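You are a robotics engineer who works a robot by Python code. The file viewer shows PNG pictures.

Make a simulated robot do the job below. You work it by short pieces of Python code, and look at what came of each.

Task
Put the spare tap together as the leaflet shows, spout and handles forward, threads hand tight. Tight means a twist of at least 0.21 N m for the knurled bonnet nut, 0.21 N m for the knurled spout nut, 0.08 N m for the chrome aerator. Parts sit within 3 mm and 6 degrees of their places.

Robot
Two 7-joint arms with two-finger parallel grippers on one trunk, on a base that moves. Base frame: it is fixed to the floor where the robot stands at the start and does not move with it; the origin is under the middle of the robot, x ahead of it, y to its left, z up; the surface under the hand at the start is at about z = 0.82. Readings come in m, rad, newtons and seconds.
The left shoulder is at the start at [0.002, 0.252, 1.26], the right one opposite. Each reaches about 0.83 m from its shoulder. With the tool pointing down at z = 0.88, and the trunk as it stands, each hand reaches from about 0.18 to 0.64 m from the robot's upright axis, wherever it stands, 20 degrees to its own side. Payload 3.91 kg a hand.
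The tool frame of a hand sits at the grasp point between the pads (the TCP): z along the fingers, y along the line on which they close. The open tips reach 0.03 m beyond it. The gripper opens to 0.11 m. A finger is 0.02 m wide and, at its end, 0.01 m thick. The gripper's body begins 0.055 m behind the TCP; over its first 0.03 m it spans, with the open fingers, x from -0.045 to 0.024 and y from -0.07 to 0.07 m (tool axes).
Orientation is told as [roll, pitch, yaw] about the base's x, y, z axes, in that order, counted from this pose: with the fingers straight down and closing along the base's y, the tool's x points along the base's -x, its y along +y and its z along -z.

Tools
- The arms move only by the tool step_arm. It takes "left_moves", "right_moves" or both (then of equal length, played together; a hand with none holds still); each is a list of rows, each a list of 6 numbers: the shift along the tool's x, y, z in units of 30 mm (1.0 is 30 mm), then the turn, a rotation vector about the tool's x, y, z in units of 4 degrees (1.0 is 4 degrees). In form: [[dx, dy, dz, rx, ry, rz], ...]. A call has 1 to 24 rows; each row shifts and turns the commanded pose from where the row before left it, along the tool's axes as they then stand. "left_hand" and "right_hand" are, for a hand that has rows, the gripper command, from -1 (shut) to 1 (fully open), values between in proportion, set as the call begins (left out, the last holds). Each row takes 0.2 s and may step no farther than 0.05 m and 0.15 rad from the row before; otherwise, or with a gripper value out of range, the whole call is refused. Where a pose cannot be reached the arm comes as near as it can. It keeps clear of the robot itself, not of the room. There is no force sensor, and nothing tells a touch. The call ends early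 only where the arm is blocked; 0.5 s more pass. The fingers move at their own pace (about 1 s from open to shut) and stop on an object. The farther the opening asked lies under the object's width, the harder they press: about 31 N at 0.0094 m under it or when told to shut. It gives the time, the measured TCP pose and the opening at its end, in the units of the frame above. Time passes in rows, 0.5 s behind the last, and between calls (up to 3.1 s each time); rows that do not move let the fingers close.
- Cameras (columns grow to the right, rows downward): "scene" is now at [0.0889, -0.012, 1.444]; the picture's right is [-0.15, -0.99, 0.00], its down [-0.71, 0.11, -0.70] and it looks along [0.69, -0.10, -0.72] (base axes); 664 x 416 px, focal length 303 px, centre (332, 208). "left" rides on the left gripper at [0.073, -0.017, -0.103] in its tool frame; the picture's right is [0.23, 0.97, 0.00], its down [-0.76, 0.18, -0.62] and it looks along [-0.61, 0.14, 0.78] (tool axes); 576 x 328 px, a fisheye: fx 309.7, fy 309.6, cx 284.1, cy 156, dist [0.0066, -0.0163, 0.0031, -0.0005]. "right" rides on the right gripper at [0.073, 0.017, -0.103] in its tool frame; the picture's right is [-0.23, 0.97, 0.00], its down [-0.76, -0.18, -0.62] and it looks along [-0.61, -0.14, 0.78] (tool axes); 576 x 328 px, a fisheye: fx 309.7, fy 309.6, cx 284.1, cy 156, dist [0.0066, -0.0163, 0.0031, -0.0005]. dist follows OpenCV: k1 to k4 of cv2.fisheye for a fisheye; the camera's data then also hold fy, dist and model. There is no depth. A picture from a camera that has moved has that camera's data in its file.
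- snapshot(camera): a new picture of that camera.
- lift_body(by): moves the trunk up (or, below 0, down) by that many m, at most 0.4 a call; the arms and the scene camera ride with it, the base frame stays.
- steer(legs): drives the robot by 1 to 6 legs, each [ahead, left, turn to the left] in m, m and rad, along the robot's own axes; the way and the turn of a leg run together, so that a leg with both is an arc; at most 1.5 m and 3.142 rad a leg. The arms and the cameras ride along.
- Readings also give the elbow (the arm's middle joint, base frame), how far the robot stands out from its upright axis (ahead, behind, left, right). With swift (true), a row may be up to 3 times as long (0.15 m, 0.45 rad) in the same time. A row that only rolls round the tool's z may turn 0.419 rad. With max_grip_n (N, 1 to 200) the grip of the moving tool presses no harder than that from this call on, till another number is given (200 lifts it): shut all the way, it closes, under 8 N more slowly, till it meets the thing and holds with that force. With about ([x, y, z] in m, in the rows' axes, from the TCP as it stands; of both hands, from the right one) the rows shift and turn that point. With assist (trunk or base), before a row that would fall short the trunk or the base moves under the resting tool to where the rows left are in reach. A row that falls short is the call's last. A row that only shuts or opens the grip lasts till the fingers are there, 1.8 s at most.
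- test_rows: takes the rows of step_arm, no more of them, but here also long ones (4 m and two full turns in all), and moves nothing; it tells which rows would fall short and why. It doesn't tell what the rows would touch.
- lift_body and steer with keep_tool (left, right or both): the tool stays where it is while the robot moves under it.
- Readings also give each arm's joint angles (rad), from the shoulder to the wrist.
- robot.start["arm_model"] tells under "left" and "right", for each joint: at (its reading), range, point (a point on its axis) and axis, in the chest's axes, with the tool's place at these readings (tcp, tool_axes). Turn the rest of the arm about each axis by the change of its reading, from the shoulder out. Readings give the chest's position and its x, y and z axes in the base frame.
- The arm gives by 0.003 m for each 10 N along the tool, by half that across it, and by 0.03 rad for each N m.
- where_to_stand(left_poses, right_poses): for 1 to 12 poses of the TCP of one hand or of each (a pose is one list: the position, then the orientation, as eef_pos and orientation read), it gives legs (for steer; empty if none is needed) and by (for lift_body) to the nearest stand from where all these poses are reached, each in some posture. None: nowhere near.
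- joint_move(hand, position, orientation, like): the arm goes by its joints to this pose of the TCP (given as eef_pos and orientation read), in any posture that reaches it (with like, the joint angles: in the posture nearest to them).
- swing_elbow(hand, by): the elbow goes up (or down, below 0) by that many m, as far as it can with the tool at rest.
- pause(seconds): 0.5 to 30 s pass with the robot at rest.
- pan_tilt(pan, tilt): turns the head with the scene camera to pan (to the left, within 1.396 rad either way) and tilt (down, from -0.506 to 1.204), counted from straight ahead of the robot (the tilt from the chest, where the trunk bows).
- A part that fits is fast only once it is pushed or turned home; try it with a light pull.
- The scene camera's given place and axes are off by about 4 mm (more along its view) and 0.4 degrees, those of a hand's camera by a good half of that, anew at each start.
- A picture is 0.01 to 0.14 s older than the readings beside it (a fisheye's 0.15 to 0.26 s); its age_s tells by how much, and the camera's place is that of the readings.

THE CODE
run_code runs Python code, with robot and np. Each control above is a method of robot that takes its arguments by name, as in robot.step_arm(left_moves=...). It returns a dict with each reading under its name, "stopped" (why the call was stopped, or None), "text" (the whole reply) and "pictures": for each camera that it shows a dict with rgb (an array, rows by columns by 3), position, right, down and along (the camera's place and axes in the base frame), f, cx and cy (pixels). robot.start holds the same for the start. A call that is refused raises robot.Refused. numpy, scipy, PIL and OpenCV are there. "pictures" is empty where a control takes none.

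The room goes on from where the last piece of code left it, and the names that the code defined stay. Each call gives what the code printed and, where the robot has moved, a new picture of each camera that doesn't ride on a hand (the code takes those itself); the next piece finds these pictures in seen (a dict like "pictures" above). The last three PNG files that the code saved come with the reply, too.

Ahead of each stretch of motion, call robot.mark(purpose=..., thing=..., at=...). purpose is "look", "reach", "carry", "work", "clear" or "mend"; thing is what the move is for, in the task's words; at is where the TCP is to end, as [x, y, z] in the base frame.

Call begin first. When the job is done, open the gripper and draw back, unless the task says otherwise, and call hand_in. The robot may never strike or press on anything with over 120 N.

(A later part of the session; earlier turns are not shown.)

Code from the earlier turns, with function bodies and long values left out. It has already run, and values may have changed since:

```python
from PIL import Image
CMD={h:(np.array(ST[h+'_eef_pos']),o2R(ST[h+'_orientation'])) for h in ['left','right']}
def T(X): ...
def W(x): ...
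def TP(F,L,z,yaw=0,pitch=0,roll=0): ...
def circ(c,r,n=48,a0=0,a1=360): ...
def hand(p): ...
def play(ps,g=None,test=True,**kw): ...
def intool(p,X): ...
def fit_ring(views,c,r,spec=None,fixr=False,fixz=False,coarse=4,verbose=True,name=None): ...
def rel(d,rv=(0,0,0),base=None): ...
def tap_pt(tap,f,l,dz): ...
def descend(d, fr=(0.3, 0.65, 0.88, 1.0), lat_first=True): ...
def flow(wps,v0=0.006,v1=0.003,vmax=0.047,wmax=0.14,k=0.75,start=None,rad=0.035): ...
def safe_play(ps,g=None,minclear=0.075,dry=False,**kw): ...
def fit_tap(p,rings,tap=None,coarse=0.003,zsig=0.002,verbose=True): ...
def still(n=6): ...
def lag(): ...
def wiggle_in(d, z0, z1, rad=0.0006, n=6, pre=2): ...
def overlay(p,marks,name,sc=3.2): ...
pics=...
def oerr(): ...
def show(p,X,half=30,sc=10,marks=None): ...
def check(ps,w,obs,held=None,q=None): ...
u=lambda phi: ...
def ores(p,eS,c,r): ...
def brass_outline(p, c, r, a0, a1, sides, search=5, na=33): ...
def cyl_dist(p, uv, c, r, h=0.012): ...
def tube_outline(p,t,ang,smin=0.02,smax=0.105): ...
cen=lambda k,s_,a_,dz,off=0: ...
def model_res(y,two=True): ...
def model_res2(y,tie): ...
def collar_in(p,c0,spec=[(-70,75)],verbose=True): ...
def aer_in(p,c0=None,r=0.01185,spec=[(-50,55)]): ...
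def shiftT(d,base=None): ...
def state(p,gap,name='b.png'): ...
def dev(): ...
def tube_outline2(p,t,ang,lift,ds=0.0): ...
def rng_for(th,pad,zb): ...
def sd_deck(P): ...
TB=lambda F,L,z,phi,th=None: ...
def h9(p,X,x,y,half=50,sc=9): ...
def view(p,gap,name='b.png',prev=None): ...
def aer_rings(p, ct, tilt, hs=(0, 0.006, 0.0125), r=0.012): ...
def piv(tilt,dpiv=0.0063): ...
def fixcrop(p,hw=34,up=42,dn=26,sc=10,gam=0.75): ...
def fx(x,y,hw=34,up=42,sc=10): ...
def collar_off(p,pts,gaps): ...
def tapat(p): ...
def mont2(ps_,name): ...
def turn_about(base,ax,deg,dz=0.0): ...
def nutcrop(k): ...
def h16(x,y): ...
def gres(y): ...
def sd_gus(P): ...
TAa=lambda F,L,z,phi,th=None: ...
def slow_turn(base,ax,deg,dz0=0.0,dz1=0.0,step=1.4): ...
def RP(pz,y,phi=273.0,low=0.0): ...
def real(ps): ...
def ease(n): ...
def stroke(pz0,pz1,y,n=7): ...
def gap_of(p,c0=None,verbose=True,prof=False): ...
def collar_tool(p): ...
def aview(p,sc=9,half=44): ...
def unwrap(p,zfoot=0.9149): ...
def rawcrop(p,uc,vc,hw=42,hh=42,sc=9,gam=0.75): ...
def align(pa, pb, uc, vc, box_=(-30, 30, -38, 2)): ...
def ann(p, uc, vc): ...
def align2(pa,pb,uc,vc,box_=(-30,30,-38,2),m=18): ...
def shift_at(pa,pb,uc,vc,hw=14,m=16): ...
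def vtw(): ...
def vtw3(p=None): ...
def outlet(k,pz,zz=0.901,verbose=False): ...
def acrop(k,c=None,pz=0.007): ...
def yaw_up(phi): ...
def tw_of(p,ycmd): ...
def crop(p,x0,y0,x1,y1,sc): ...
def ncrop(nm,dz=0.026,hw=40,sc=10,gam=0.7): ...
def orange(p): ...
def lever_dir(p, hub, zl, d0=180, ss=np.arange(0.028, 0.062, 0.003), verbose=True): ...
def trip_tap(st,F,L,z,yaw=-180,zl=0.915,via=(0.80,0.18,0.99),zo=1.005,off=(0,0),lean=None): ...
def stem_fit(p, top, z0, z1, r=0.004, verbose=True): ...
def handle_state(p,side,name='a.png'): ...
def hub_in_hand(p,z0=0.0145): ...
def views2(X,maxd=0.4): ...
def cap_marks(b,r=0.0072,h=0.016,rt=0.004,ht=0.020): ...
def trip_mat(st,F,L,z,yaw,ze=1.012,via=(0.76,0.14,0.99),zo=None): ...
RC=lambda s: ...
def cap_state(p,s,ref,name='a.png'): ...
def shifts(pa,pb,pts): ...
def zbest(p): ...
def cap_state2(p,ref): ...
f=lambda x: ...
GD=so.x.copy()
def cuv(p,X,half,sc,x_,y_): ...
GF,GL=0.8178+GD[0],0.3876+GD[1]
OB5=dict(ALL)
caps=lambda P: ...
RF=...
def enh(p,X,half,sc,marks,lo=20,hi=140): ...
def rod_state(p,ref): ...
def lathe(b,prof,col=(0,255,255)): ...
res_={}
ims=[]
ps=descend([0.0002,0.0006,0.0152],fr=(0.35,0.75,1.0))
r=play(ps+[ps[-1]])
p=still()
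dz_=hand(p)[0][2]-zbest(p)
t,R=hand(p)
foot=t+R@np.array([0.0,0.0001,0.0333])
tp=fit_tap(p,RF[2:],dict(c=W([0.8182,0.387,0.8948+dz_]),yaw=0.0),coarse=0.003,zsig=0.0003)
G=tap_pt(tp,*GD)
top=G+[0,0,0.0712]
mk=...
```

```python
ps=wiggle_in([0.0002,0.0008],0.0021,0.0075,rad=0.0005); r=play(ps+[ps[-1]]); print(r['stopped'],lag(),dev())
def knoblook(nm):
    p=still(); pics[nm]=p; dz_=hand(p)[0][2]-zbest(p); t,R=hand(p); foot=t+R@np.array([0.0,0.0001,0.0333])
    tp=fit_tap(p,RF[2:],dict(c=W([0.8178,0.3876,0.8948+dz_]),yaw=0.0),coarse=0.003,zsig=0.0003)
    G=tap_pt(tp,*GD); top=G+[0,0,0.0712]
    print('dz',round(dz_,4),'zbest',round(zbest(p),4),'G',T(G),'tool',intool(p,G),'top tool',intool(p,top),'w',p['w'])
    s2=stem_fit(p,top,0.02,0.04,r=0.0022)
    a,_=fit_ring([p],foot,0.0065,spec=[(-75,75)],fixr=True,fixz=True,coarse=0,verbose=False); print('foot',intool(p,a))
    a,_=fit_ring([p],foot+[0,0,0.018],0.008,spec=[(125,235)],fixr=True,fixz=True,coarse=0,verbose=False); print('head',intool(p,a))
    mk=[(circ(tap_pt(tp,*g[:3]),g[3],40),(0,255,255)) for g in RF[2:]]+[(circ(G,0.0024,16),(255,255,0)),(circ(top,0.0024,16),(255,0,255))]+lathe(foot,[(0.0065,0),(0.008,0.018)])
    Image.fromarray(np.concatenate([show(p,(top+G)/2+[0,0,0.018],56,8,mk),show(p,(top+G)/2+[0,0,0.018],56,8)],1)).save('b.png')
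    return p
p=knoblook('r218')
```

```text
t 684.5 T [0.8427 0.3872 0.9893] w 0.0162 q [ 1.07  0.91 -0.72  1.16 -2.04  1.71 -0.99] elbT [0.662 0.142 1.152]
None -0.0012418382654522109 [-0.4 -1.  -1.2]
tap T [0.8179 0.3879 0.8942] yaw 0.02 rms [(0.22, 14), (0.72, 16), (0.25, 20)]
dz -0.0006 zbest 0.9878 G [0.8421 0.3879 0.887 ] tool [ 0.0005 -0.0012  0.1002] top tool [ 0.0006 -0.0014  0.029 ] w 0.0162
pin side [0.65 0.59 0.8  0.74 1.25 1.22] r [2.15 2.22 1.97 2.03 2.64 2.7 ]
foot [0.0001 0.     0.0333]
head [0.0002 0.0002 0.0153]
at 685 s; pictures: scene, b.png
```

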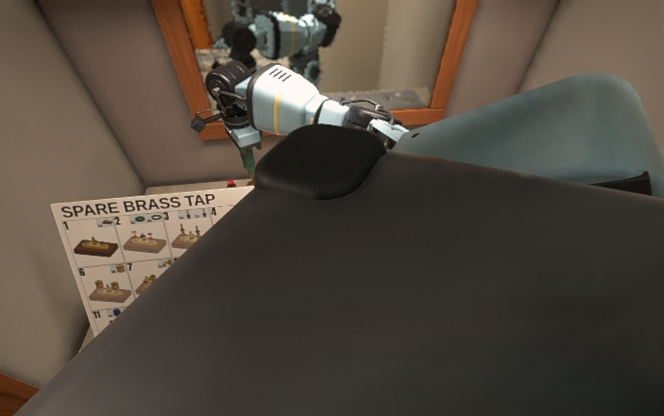

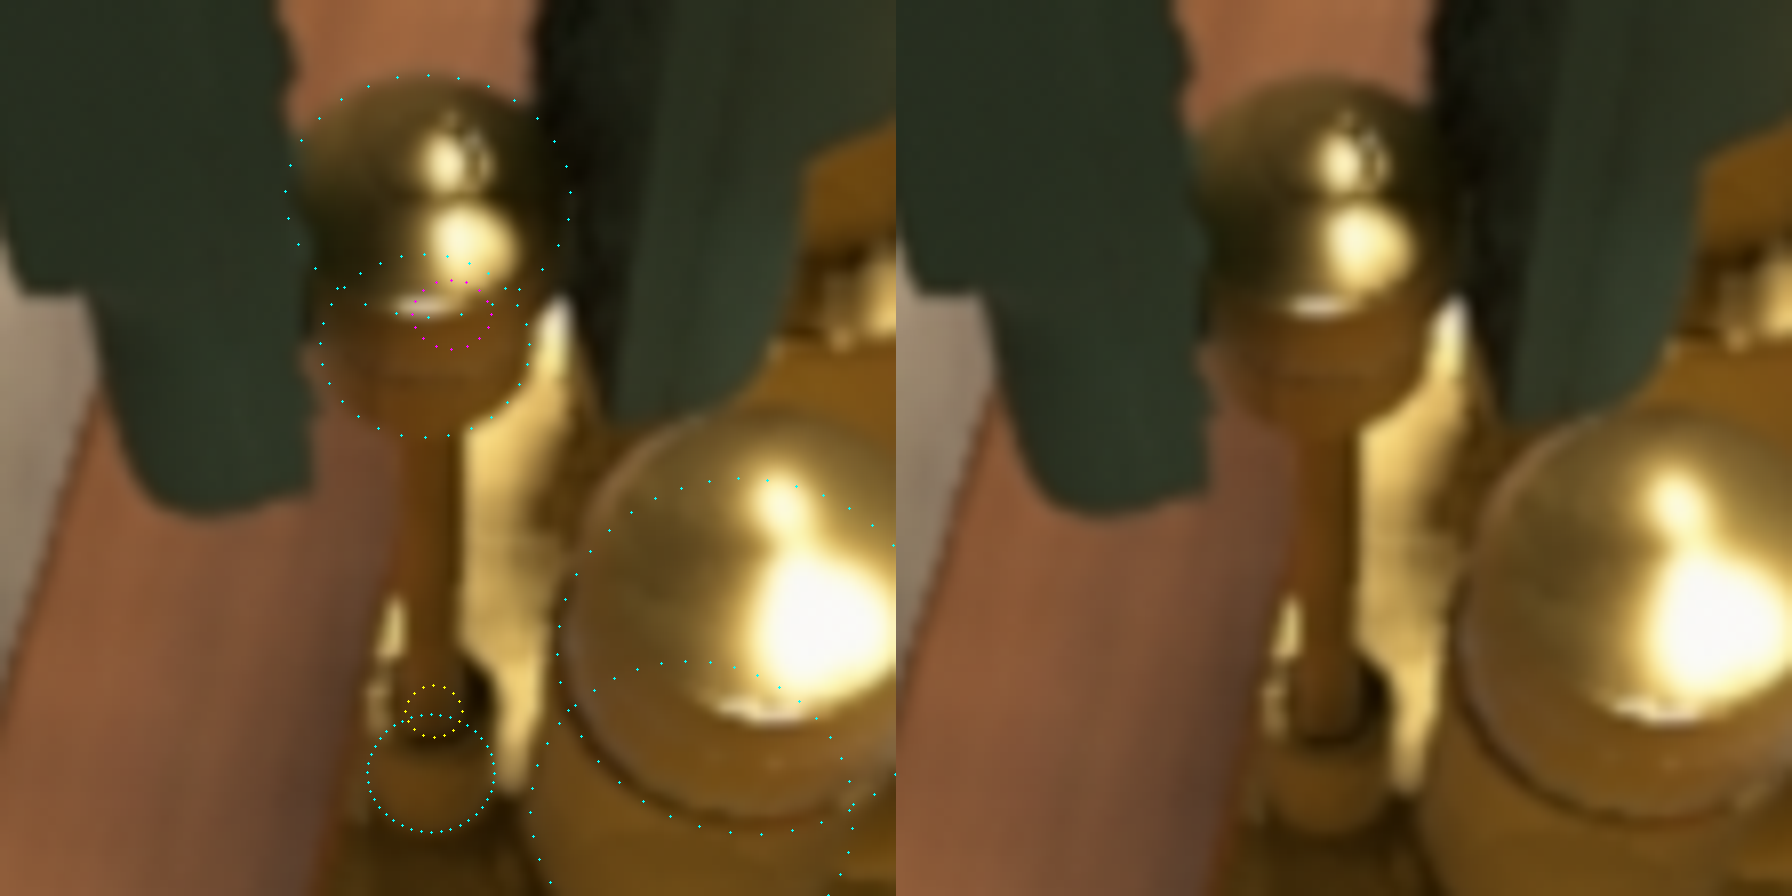

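```python
robot.mark(purpose='work',thing='brass knob',at=[float(v) for v in W([GF,GL,0.984])])
ps=descend([0.0002,-0.0008,0.0095],fr=(0.15,0.32,0.5,0.68,0.85,1.0)); r=play(ps+[ps[-1]]); print(r['stopped'],lag(),dev())
p=knoblook('r219')
```

```text
t 686.5 T [0.8425 0.3885 0.9856] w 0.0162 q [ 1.06  0.91 -0.73  1.16 -2.04  1.7  -0.99] elbT [0.663 0.141 1.149]
None 0.004504332306374148 [-0.   0.   4.5]
tap T [0.8176 0.3874 0.8954] yaw 0.03 rms [(0.32, 13), (0.48, 17), (0.29, 20)]
dz 0.0006 zbest 0.9843 G [0.8418 0.3875 0.8881] tool [-0.0005 -0.0009  0.0968] top tool [-0.0004 -0.0008  0.0256] w 0.0162
pin side [0.23 0.45 0.41 0.09 0.06 0.  ] r [2.4  2.17 2.22 1.99 2.02 2.05]
foot [-0.      0.      0.0333]
head [0.0002 0.0002 0.0153]
at 687 s; pictures: scene, b.png
```

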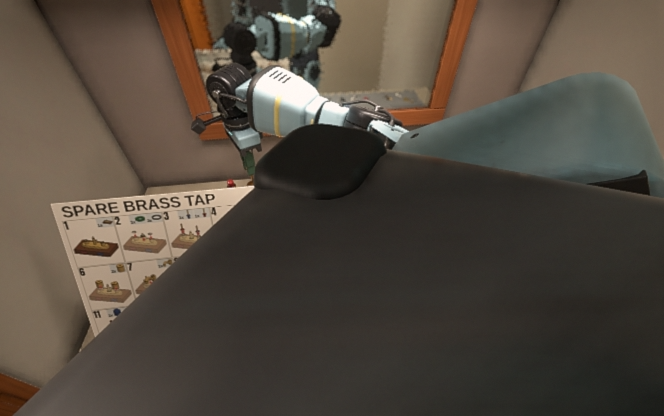

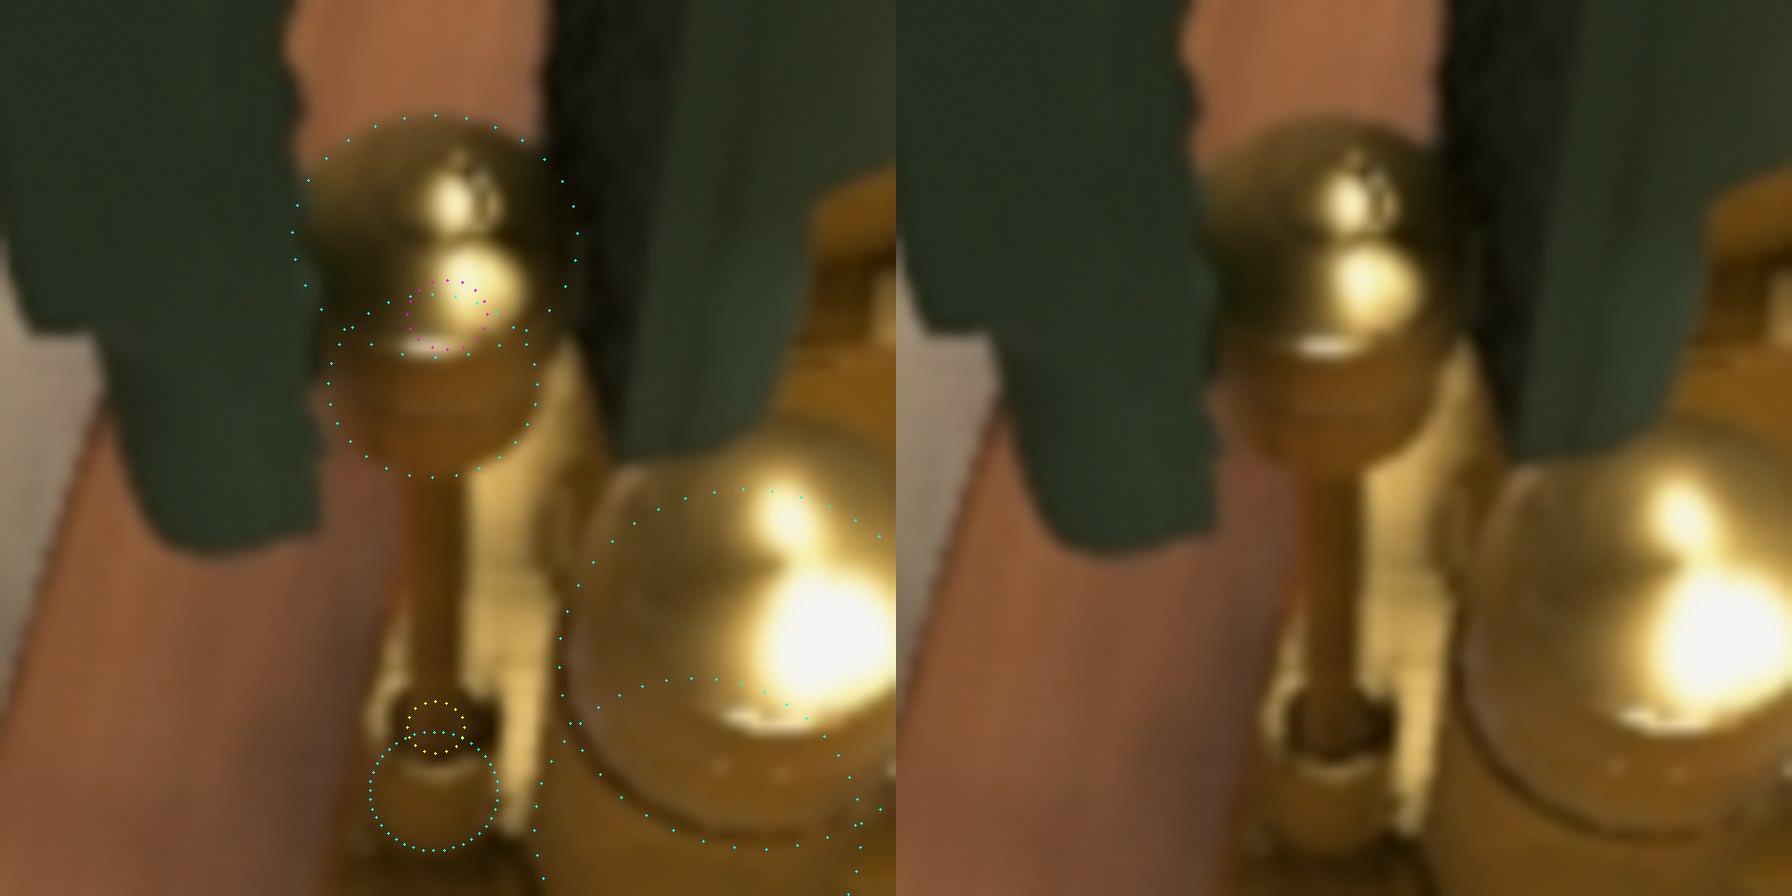

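```python
ims=[]
for nm in ['r%d'%i for i in range(205,213)]:
    if nm in pics:
        q_=pics[nm]; t_,R_=hand(q_); print(nm,np.round(T(t_),4),round(zbest(q_),4),q_['w'])
        ims.append(show(q_,t_+R_@np.array([0,0,0.06]),64,3))
n=len(ims); ims+= [np.zeros_like(ims[0])]*(8-n)
Image.fromarray(np.concatenate([np.concatenate(ims[:4],1),np.concatenate(ims[4:],1)],0)).save('b.png')
```

```text
r205 [ 0.7147 -0.2469  0.9259] 0.9265 0.0145
r206 [ 0.7147 -0.2469  0.9259] 0.9265 0.004
r207 [0.8431 0.3901 0.9969] 0.9958 0.0042
r208 [0.8438 0.3898 0.9839] 0.9831 0.0042
r209 [0.844  0.3891 0.9686] 0.968 0.0042
r210 [0.8438 0.3894 0.9685] 0.9679 0.0042
r211 [0.8445 0.3896 0.969 ] 0.9679 0.0042
r212 [0.8433 0.3891 0.9764] 0.9753 0.0163
at 687 s; pictures: b.png
```

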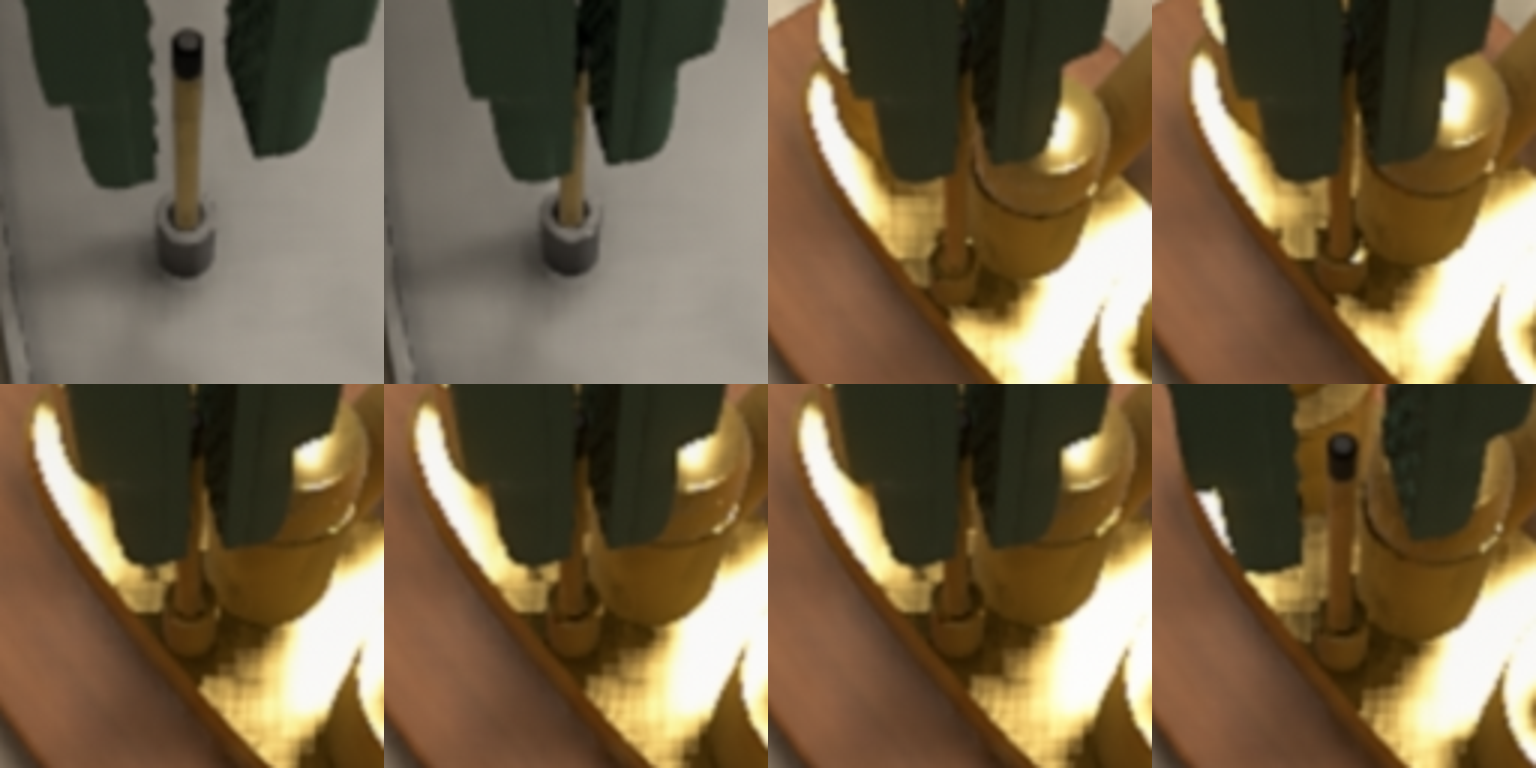

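```python
ps=descend([0,-0.0004,0.004],fr=(0.4,0.75,1.0)); r=play(ps+[ps[-1]]); print(r['stopped'],lag(),dev())
p=knoblook('r220')
```

```text
t 687.9 T [0.8423 0.3879 0.9847] w 0.0162 q [ 1.06  0.91 -0.73  1.16 -2.04  1.69 -0.99] elbT [0.66  0.142 1.149]
None 0.00807302440966684 [0.5 0.3 8.1]
tap T [0.8172 0.3876 0.8951] yaw 0.03 rms [(0.35, 14), (0.32, 14), (0.3, 20)]
dz 0.0003 zbest 0.9838 G [0.8413 0.3877 0.8879] tool [-0.0015 -0.001   0.0962] top tool [-0.0011 -0.0008  0.025 ] w 0.0162
pin side [-0.22  0.29  0.26  0.21 -0.1   0.74] r [3.72 2.19 2.22 2.26 2.03 2.94]
foot [-0.0002  0.      0.0333]
head [0.0001 0.0002 0.0153]
at 688 s; pictures: scene, b.png
```

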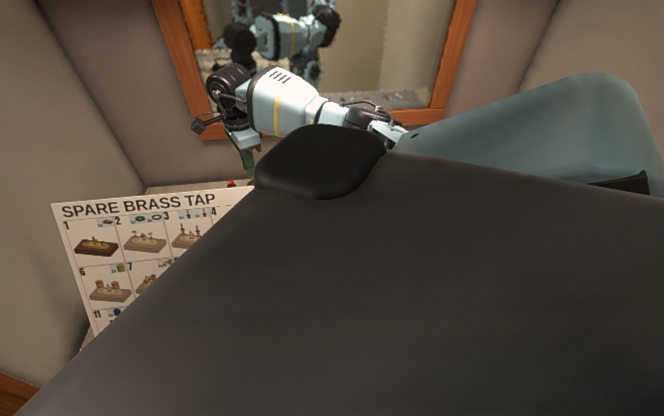

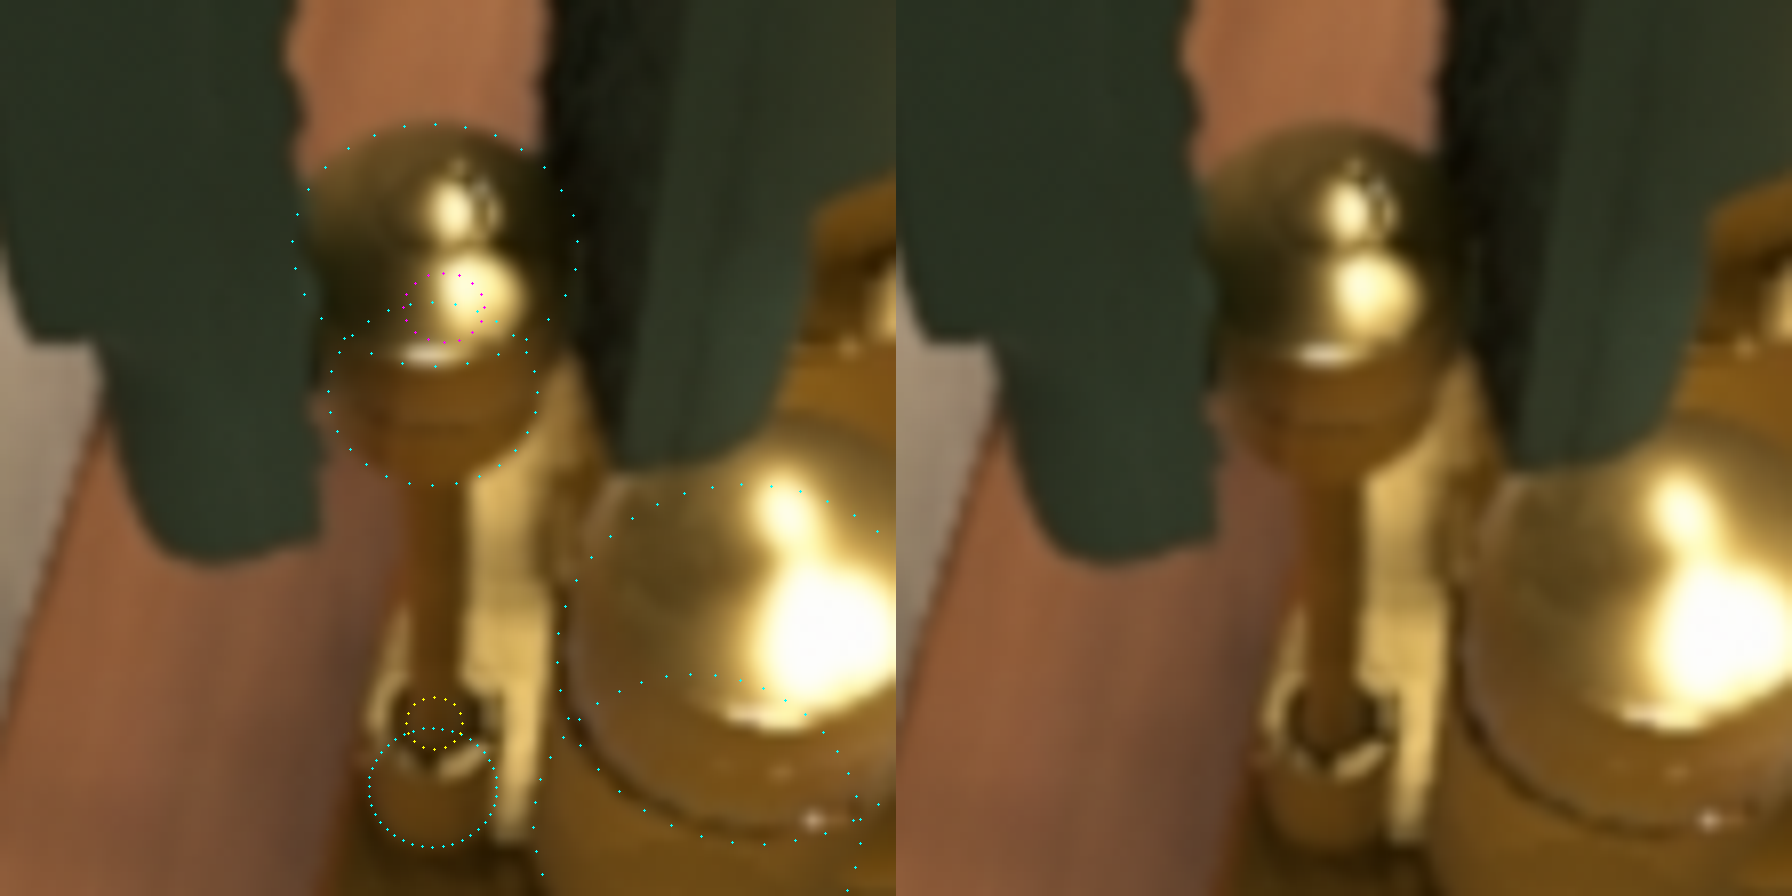

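```python
SEAT=rel([0,0,-0.0100])
ps=descend([0,0,-0.0130],fr=(0.35,0.7,0.9,1.0)); r=play(ps+[ps[-1]]); print(r['stopped'],lag(),dev())
p=knoblook('r221')
```

```text
t 689.6 T [0.8416 0.3876 0.9913] w 0.0162 q [ 1.06  0.92 -0.73  1.18 -2.03  1.71 -0.98] elbT [0.662 0.137 1.15 ]
None 0.0010937320202019096 [ 0.  -0.8  1.1]
tap T [0.8173 0.3866 0.8944] yaw 0.01 rms [(0.7, 14), (0.8, 16), (0.19, 21)]
dz -0.0004 zbest 0.9896 G [0.8414 0.3866 0.8872] tool [ 0.0001 -0.0008  0.102 ] top tool [ 0.0004 -0.0008  0.0308] w 0.0162
pin side [0.56 0.24 0.18 0.14 0.08 0.33] r [2.19 1.96 1.99 2.03 2.06 1.81]
foot [-0.     -0.      0.0333]
head [0.0001 0.0002 0.0153]
at 690 s; pictures: scene, b.png
```

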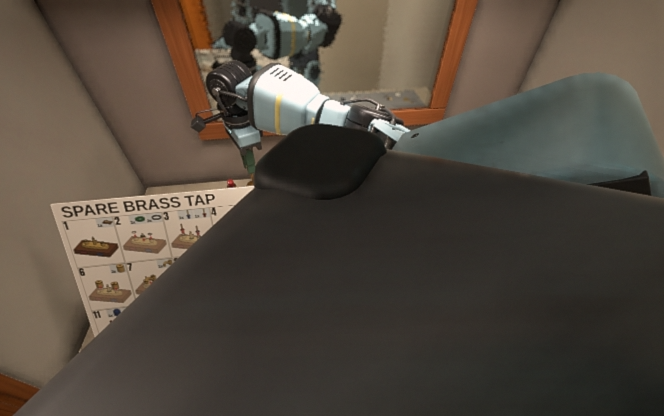

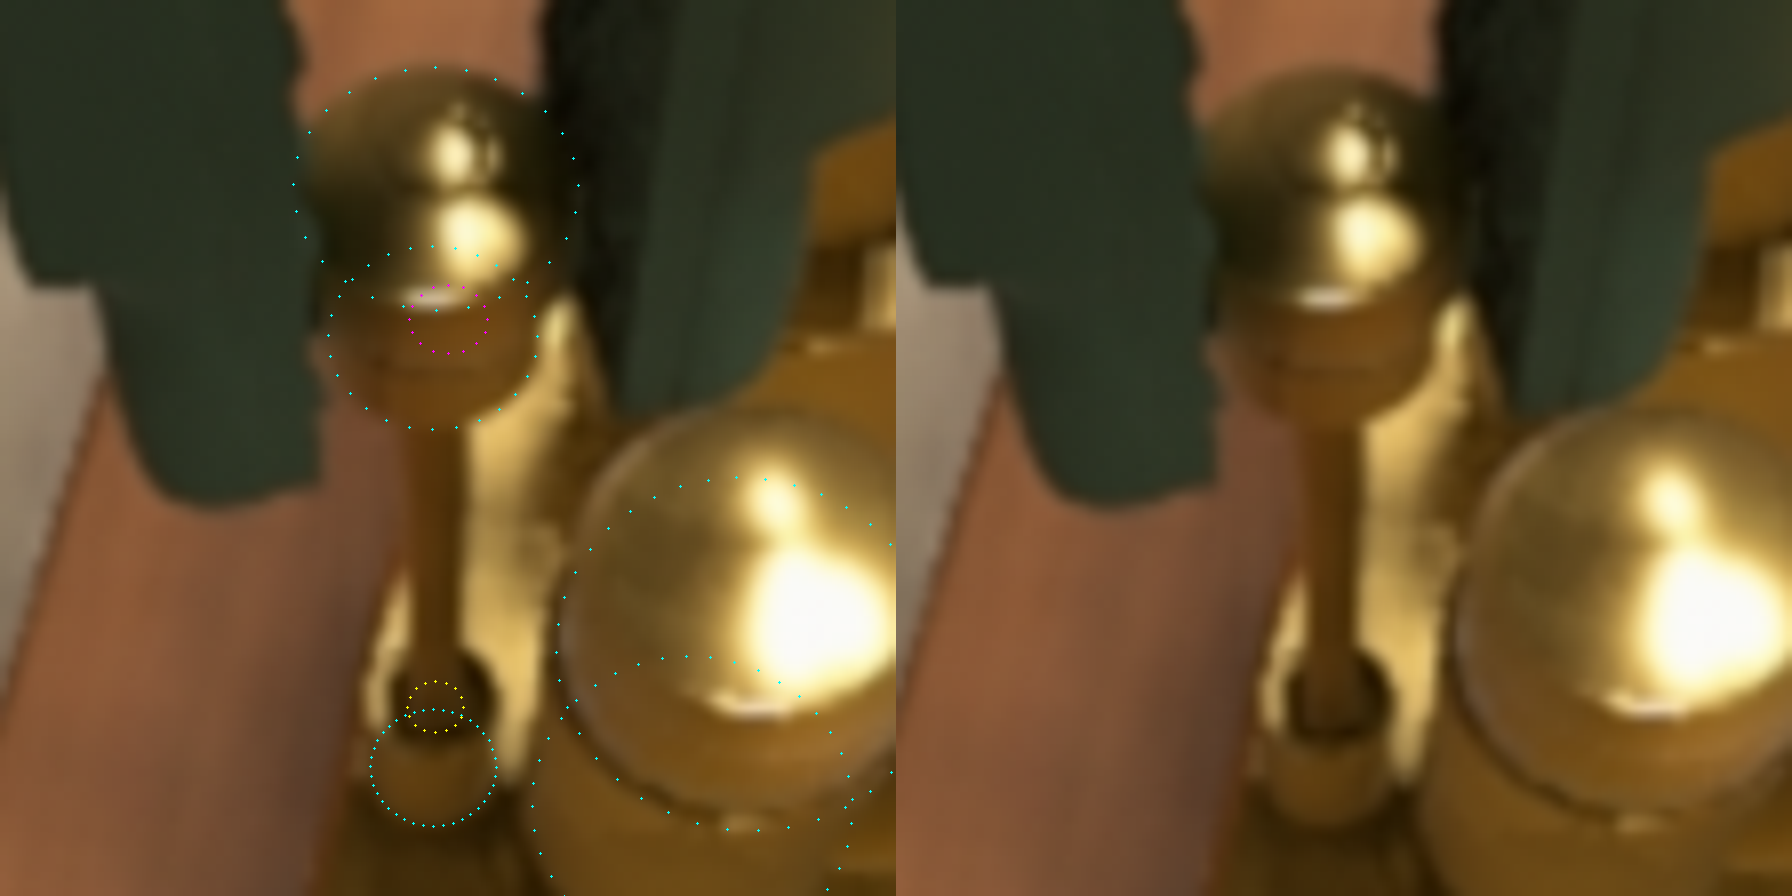

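```python
ps=descend([0,-0.0003,-0.0075],fr=(0.45,0.85,1.0)); r=play(ps+[ps[-1]]); print(r['stopped'],lag(),dev())
p=knoblook('r222')
```

```text
t 691.1 T [0.8413 0.3876 0.998 ] w 0.0162 q [ 1.08  0.92 -0.72  1.19 -2.03  1.72 -0.97] elbT [0.661 0.138 1.155]
None 0.0006795902734602066 [-0.2 -0.7  0.7]
tap T [0.8169 0.3881 0.895 ] yaw 0.01 rms [(0.65, 11), (0.5, 16), (0.45, 20)]
dz 0.0002 zbest 0.997 G [0.841  0.3882 0.8877] tool [-0.0003 -0.0001  0.1095] top tool [-0.0001  0.      0.0383] w 0.0162
pin side [-0.67 -0.43 -0.48 -0.51 -0.55 -0.6 ] r [1.97 1.73 1.78 1.81 1.82 1.87]
foot [-0.      0.0001  0.0333]
head [0.0001 0.0002 0.0153]
at 692 s; pictures: scene, b.png
```

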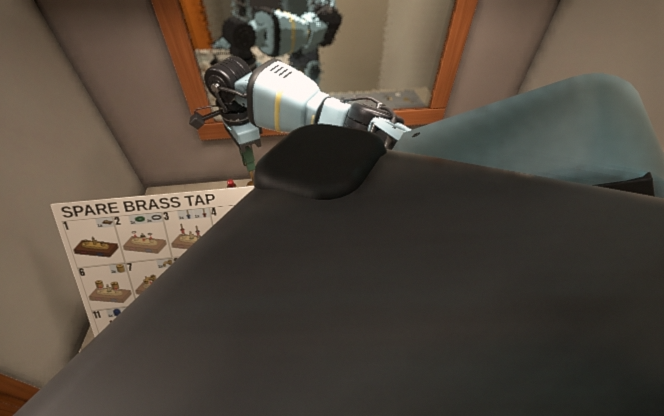

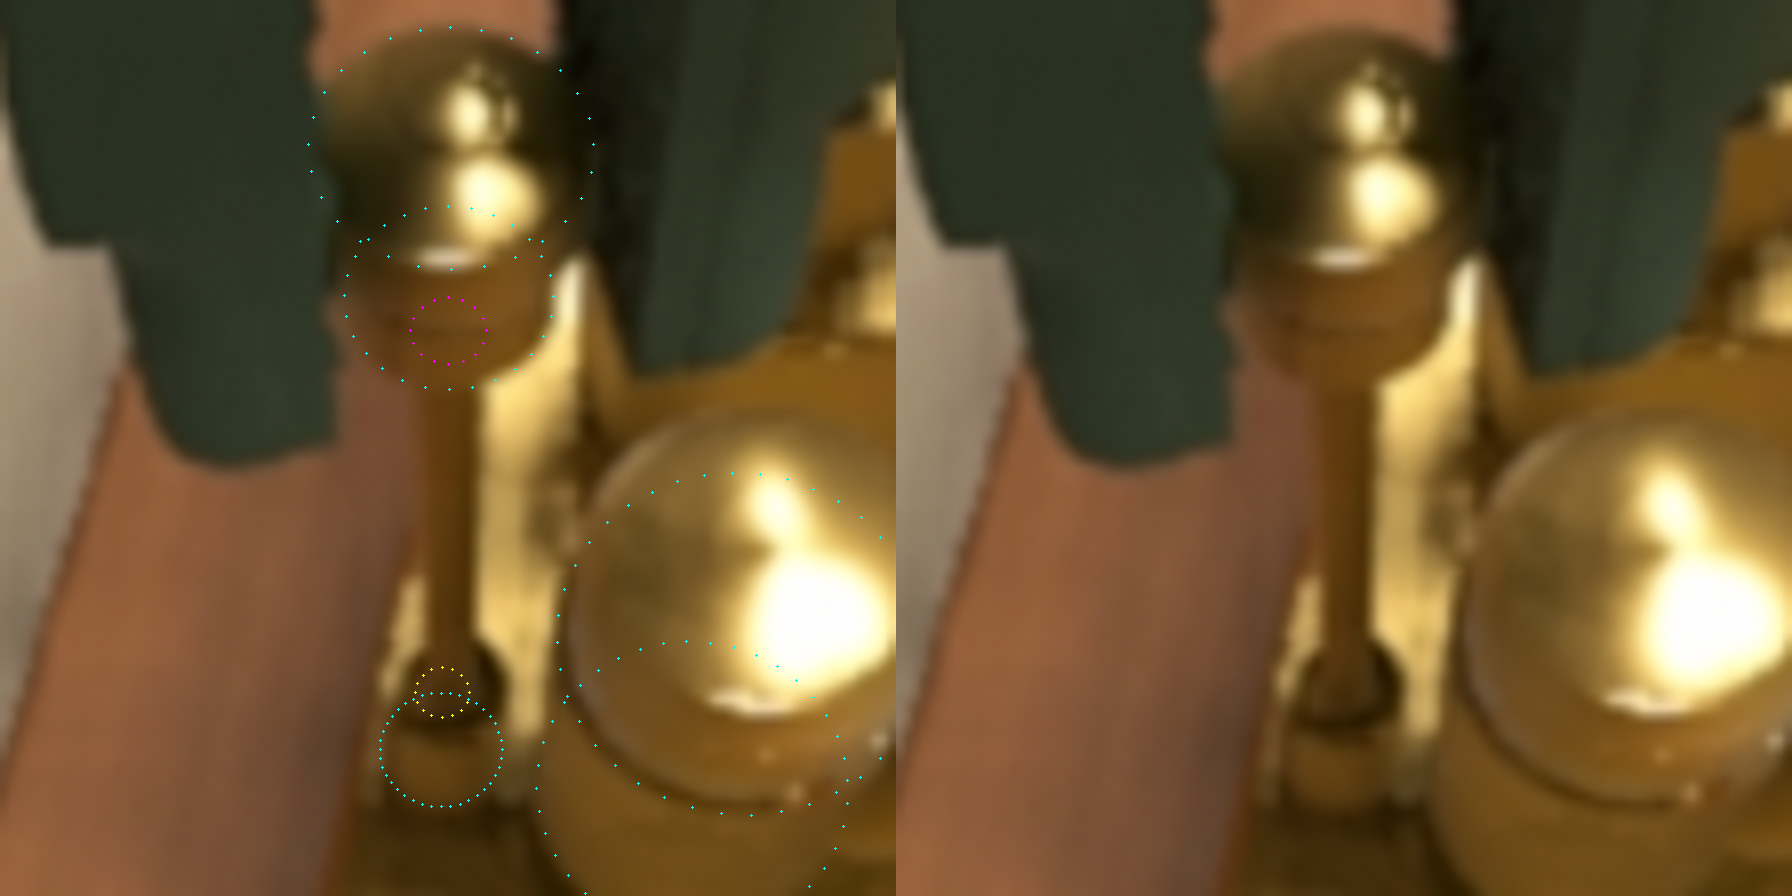

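```python
ps=descend([0,0.0,0.0135],fr=(0.25,0.55,0.78,0.92,1.0)); r=play(ps+[ps[-1]]); print(r['stopped'],lag(),dev())
p=knoblook('r223')
```

```text
t 692.8 T [0.8414 0.3887 0.985 ] w 0.0162 q [ 1.06  0.92 -0.73  1.18 -2.04  1.7  -0.98] elbT [0.661 0.137 1.148]
None 0.0014229028985812686 [-0.3  0.1  1.4]
tap T [0.8182 0.3882 0.8944] yaw 0.04 rms [(0.31, 16), (0.41, 15), (0.5, 20)]
dz -0.0003 zbest 0.984 G [0.8423 0.3883 0.8872] tool [-0.0009  0.0004  0.0965] top tool [-0.001   0.0006  0.0253] w 0.0162
pin side [-0.07 -0.7  -0.73 -0.75 -0.78 -0.79] r [3.93 2.43 1.94 1.99 2.02 2.06]
foot [0.     0.0001 0.0333]
head [0.0001 0.0001 0.0153]
at 693 s; pictures: scene, b.png
```

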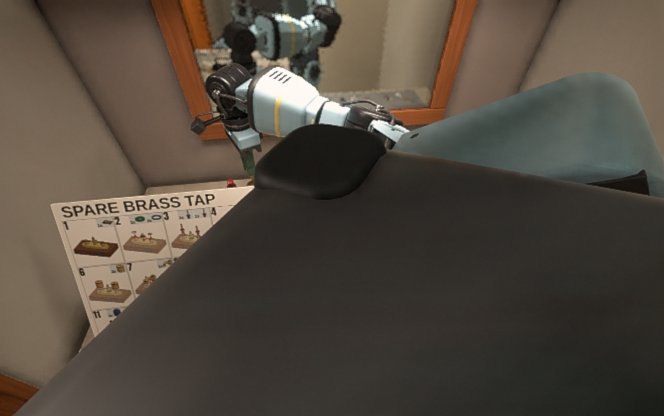

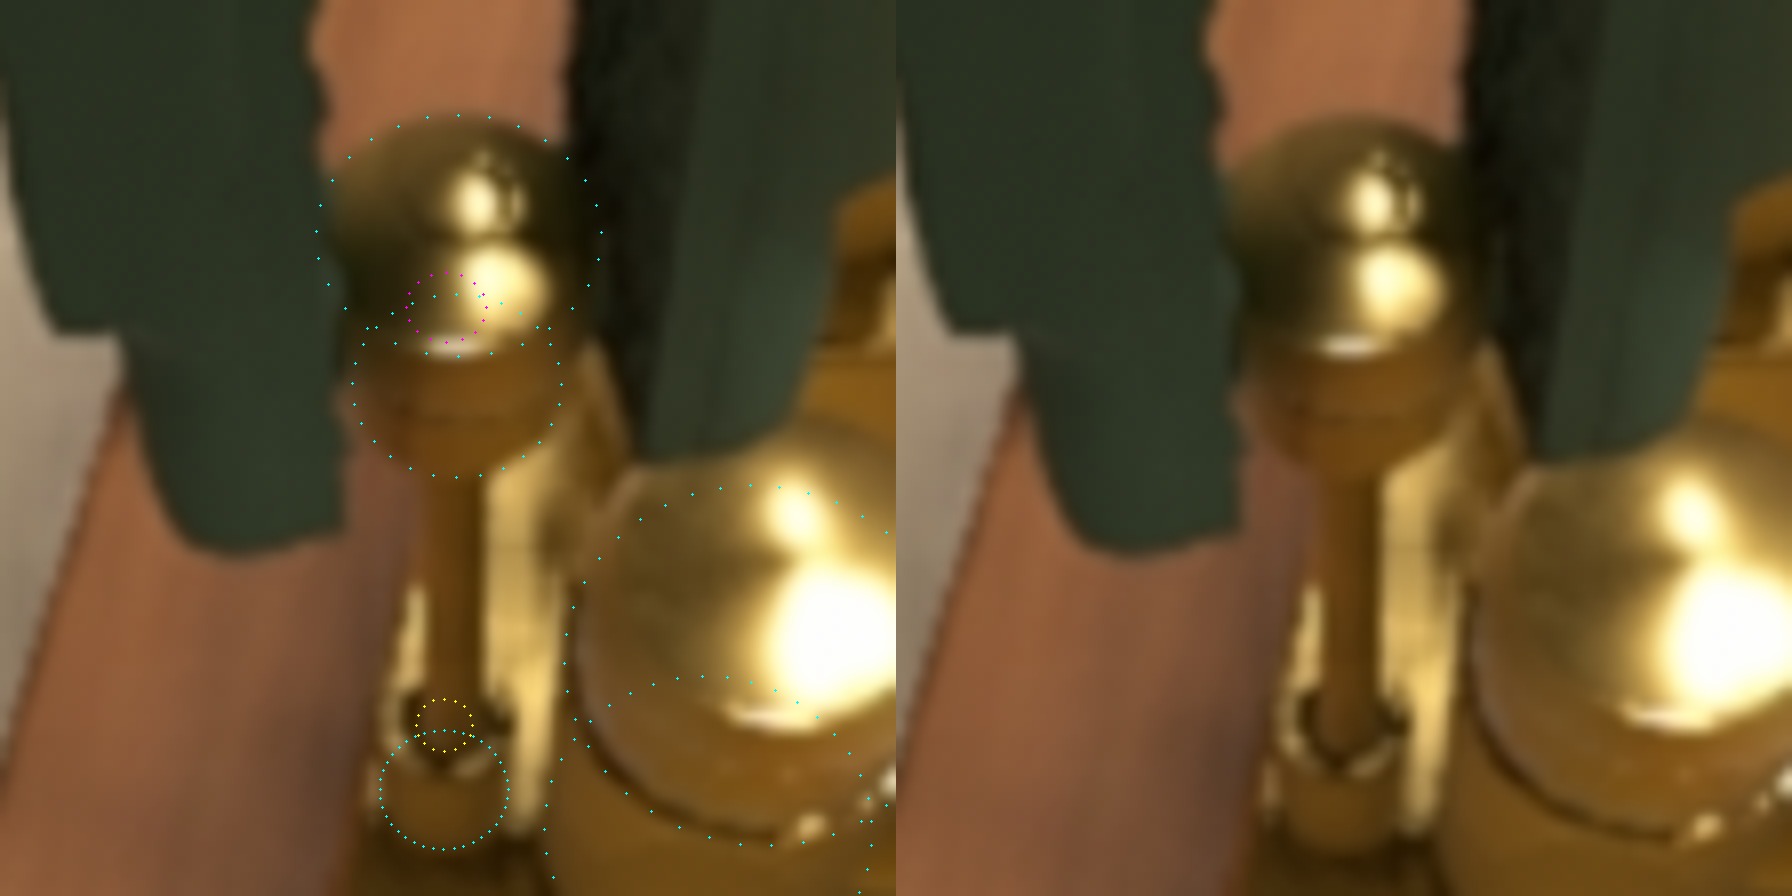

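```python
c=T(CMD['right'][0])
rls=[rel([0,0,-0.001]),rel([0,0,-0.002]),rel([0,0,-0.002]),rel([0,0,-0.003])]
up=flow([TP(c[0],c[1],1.03,-66),TP(0.81,0.41,1.075,-85)],start=rls[-1],rad=0.02)
out=check(rls+up,0.04,OB5)
for x in up: print(np.round(T(x[0]),4))
out=check(up[3:],0.08,OB5,q=out[len(rls)+2][0])
```

```text
end q [ 1.17  0.89 -0.67  1.31 -2.03  1.93 -0.51] elb [0.666 0.154 1.171] min clear 0.109 at row 0 max j2 0.92 min margin [1.79 1.29 1.83 1.13 0.83 0.08 2.02] err 0.0
{'card': (0.1091, 10), 'tube': (0.0459, 0), 'tap': (0.0208, 0), 'walls': (0.0495, 0), 'parts': (0.3531, 0), 'caps': (0.0173, 0)}
arm: card 0.059 lowest 1.093 wall 0.455 max dq [0.04 0.01 0.02 0.05 0.01 0.06 0.17]
[0.8416 0.388  0.9924]
[0.8414 0.3882 1.0049]
[0.8366 0.3915 1.031 ]
[0.8251 0.3995 1.0529]
[0.8165 0.4055 1.0658]
[0.8126 0.4082 1.0713]
[0.8108 0.4094 1.0739]
[0.81  0.41  1.075]
end q [ 1.17  0.89 -0.67  1.31 -2.03  1.93 -0.51] elb [0.666 0.154 1.171] min clear 0.129 at row 0 max j2 0.91 min margin [1.79 1.29 1.87 1.2  0.84 0.08 2.29] err 0.0
{'card': (0.0993, 4), 'tube': (0.0891, 0), 'tap': (0.0902, 0), 'walls': (0.0706, 0), 'parts': (0.3601, 0), 'caps': (0.0749, 0)}
arm: card 0.078 lowest 1.108 wall 0.461 max dq [0.01 0.01 0.01 0.03 0.   0.04 0.12]
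at 693 s; pictures: none, as the robot has not moved
```

```python
up=flow([TP(c[0],c[1],1.03,-66),TP(0.82,0.41,1.065,-85)],start=rls[-1],rad=0.02)
robot.mark(purpose='clear',thing='brass knob',at=[float(v) for v in up[-1][0]])
r=safe_play(rls+up[:2],0.04); print(r['stopped'])
r=safe_play(up[2:]+[up[-1]],0.09); print(r['stopped'])
p=still(); pics['r224']=p
overlay(p,[],'a.png',sc=3.0)
```

```text
end q [ 1.09  0.92 -0.73  1.19 -2.03  1.74 -0.96] elb [0.663 0.14  1.156] min clear 0.109 at row 0 max j2 0.92 min margin [1.88 1.31 1.83 1.13 0.83 0.27 2.02] err 0.0
rows 6
t 694.9 T [0.8392 0.3889 1.0041] w 0.0401 q [ 1.09  0.92 -0.73  1.2  -2.02  1.74 -0.95] elbT [0.666 0.138 1.157]
None
end q [ 1.18  0.88 -0.69  1.26 -2.04  1.89 -0.54] elb [0.666 0.157 1.17 ] min clear 0.126 at row 0 max j2 0.92 min margin [1.79 1.29 1.85 1.17 0.82 0.11 2.12] err 0.0
rows 7
t 696.4 T [0.8189 0.41   1.0632] w 0.0897 q [ 1.24  0.93 -0.82  1.26 -1.95  1.84 -0.51] elbT [0.671 0.151 1.183]
None
at 697 s; pictures: scene, a.png
```

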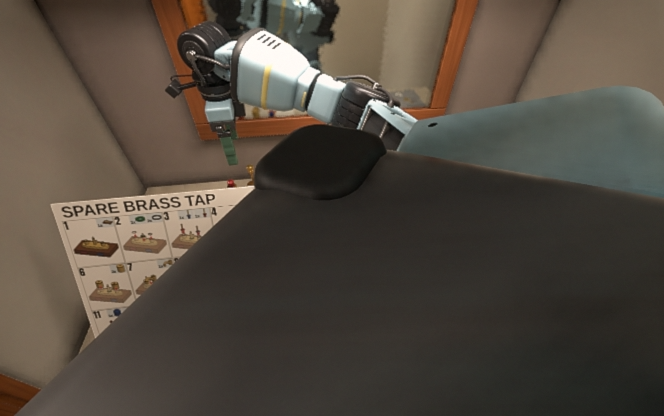

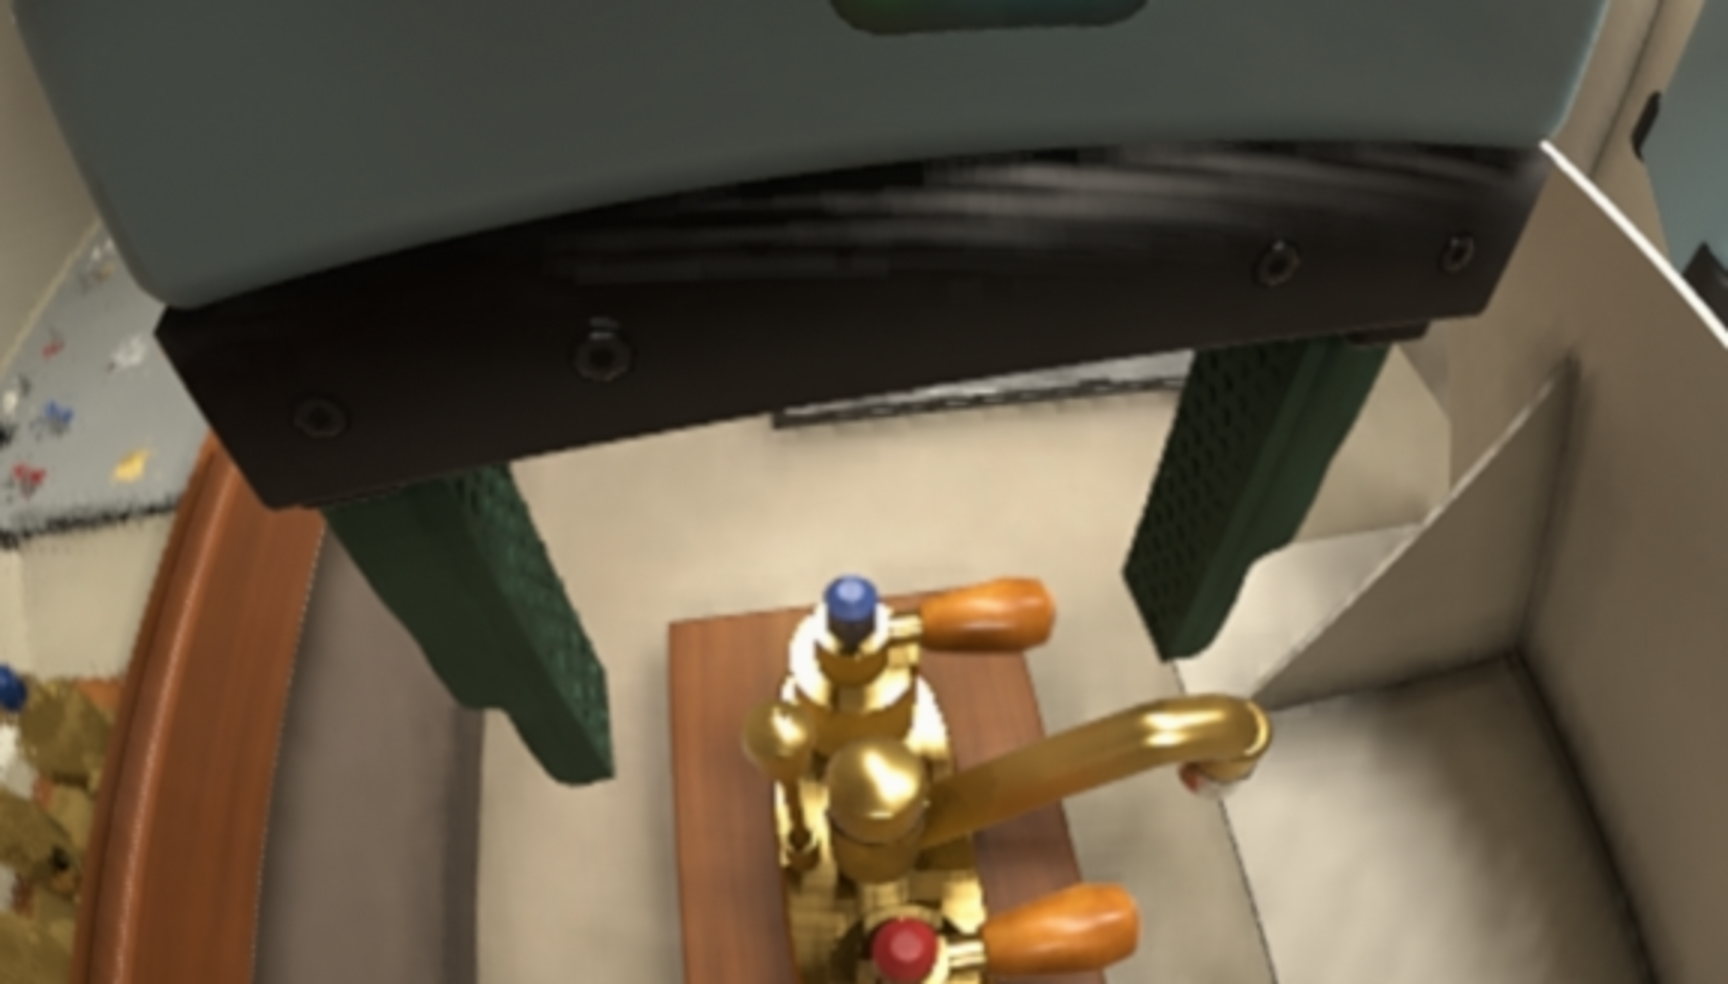

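```python
p=pics['r224']; dz_=hand(p)[0][2]-zbest(p)
tp=fit_tap(p,RF[2:],dict(c=W([0.8178,0.3876,0.8948+dz_]),yaw=0.0),coarse=0.003,zsig=0.0003)
G=tap_pt(tp,*GD); foot=G+[0,0,0.0712-0.0078]
mk=[(circ(tap_pt(tp,*g[:3]),g[3],40),(0,255,255)) for g in RF[2:]]+lathe(foot,[(0.0065,0),(0.008,0.018)],(255,0,255))
a,rr=fit_ring([p],foot+[0,0,0.018],0.008,spec=[(90,270)],fixr=False,fixz=True,coarse=2); print('head rel guide axis',np.round(T(a)-T(G),4))
Image.fromarray(np.concatenate([show(p,foot,44,10,mk),show(p,foot,44,10)],1)).save('b.png')
```

```text
tap T [0.8176 0.3878 0.8952] yaw 0.03 rms [(1.44, 5), (0.26, 15), (0.26, 19)]
ring T [0.8408 0.3878 0.9694] r 0.00729 rms [(0.53, 23)]
head rel guide axis [-0.0009 -0.0002  0.0814]
at 697 s; pictures: b.png
```

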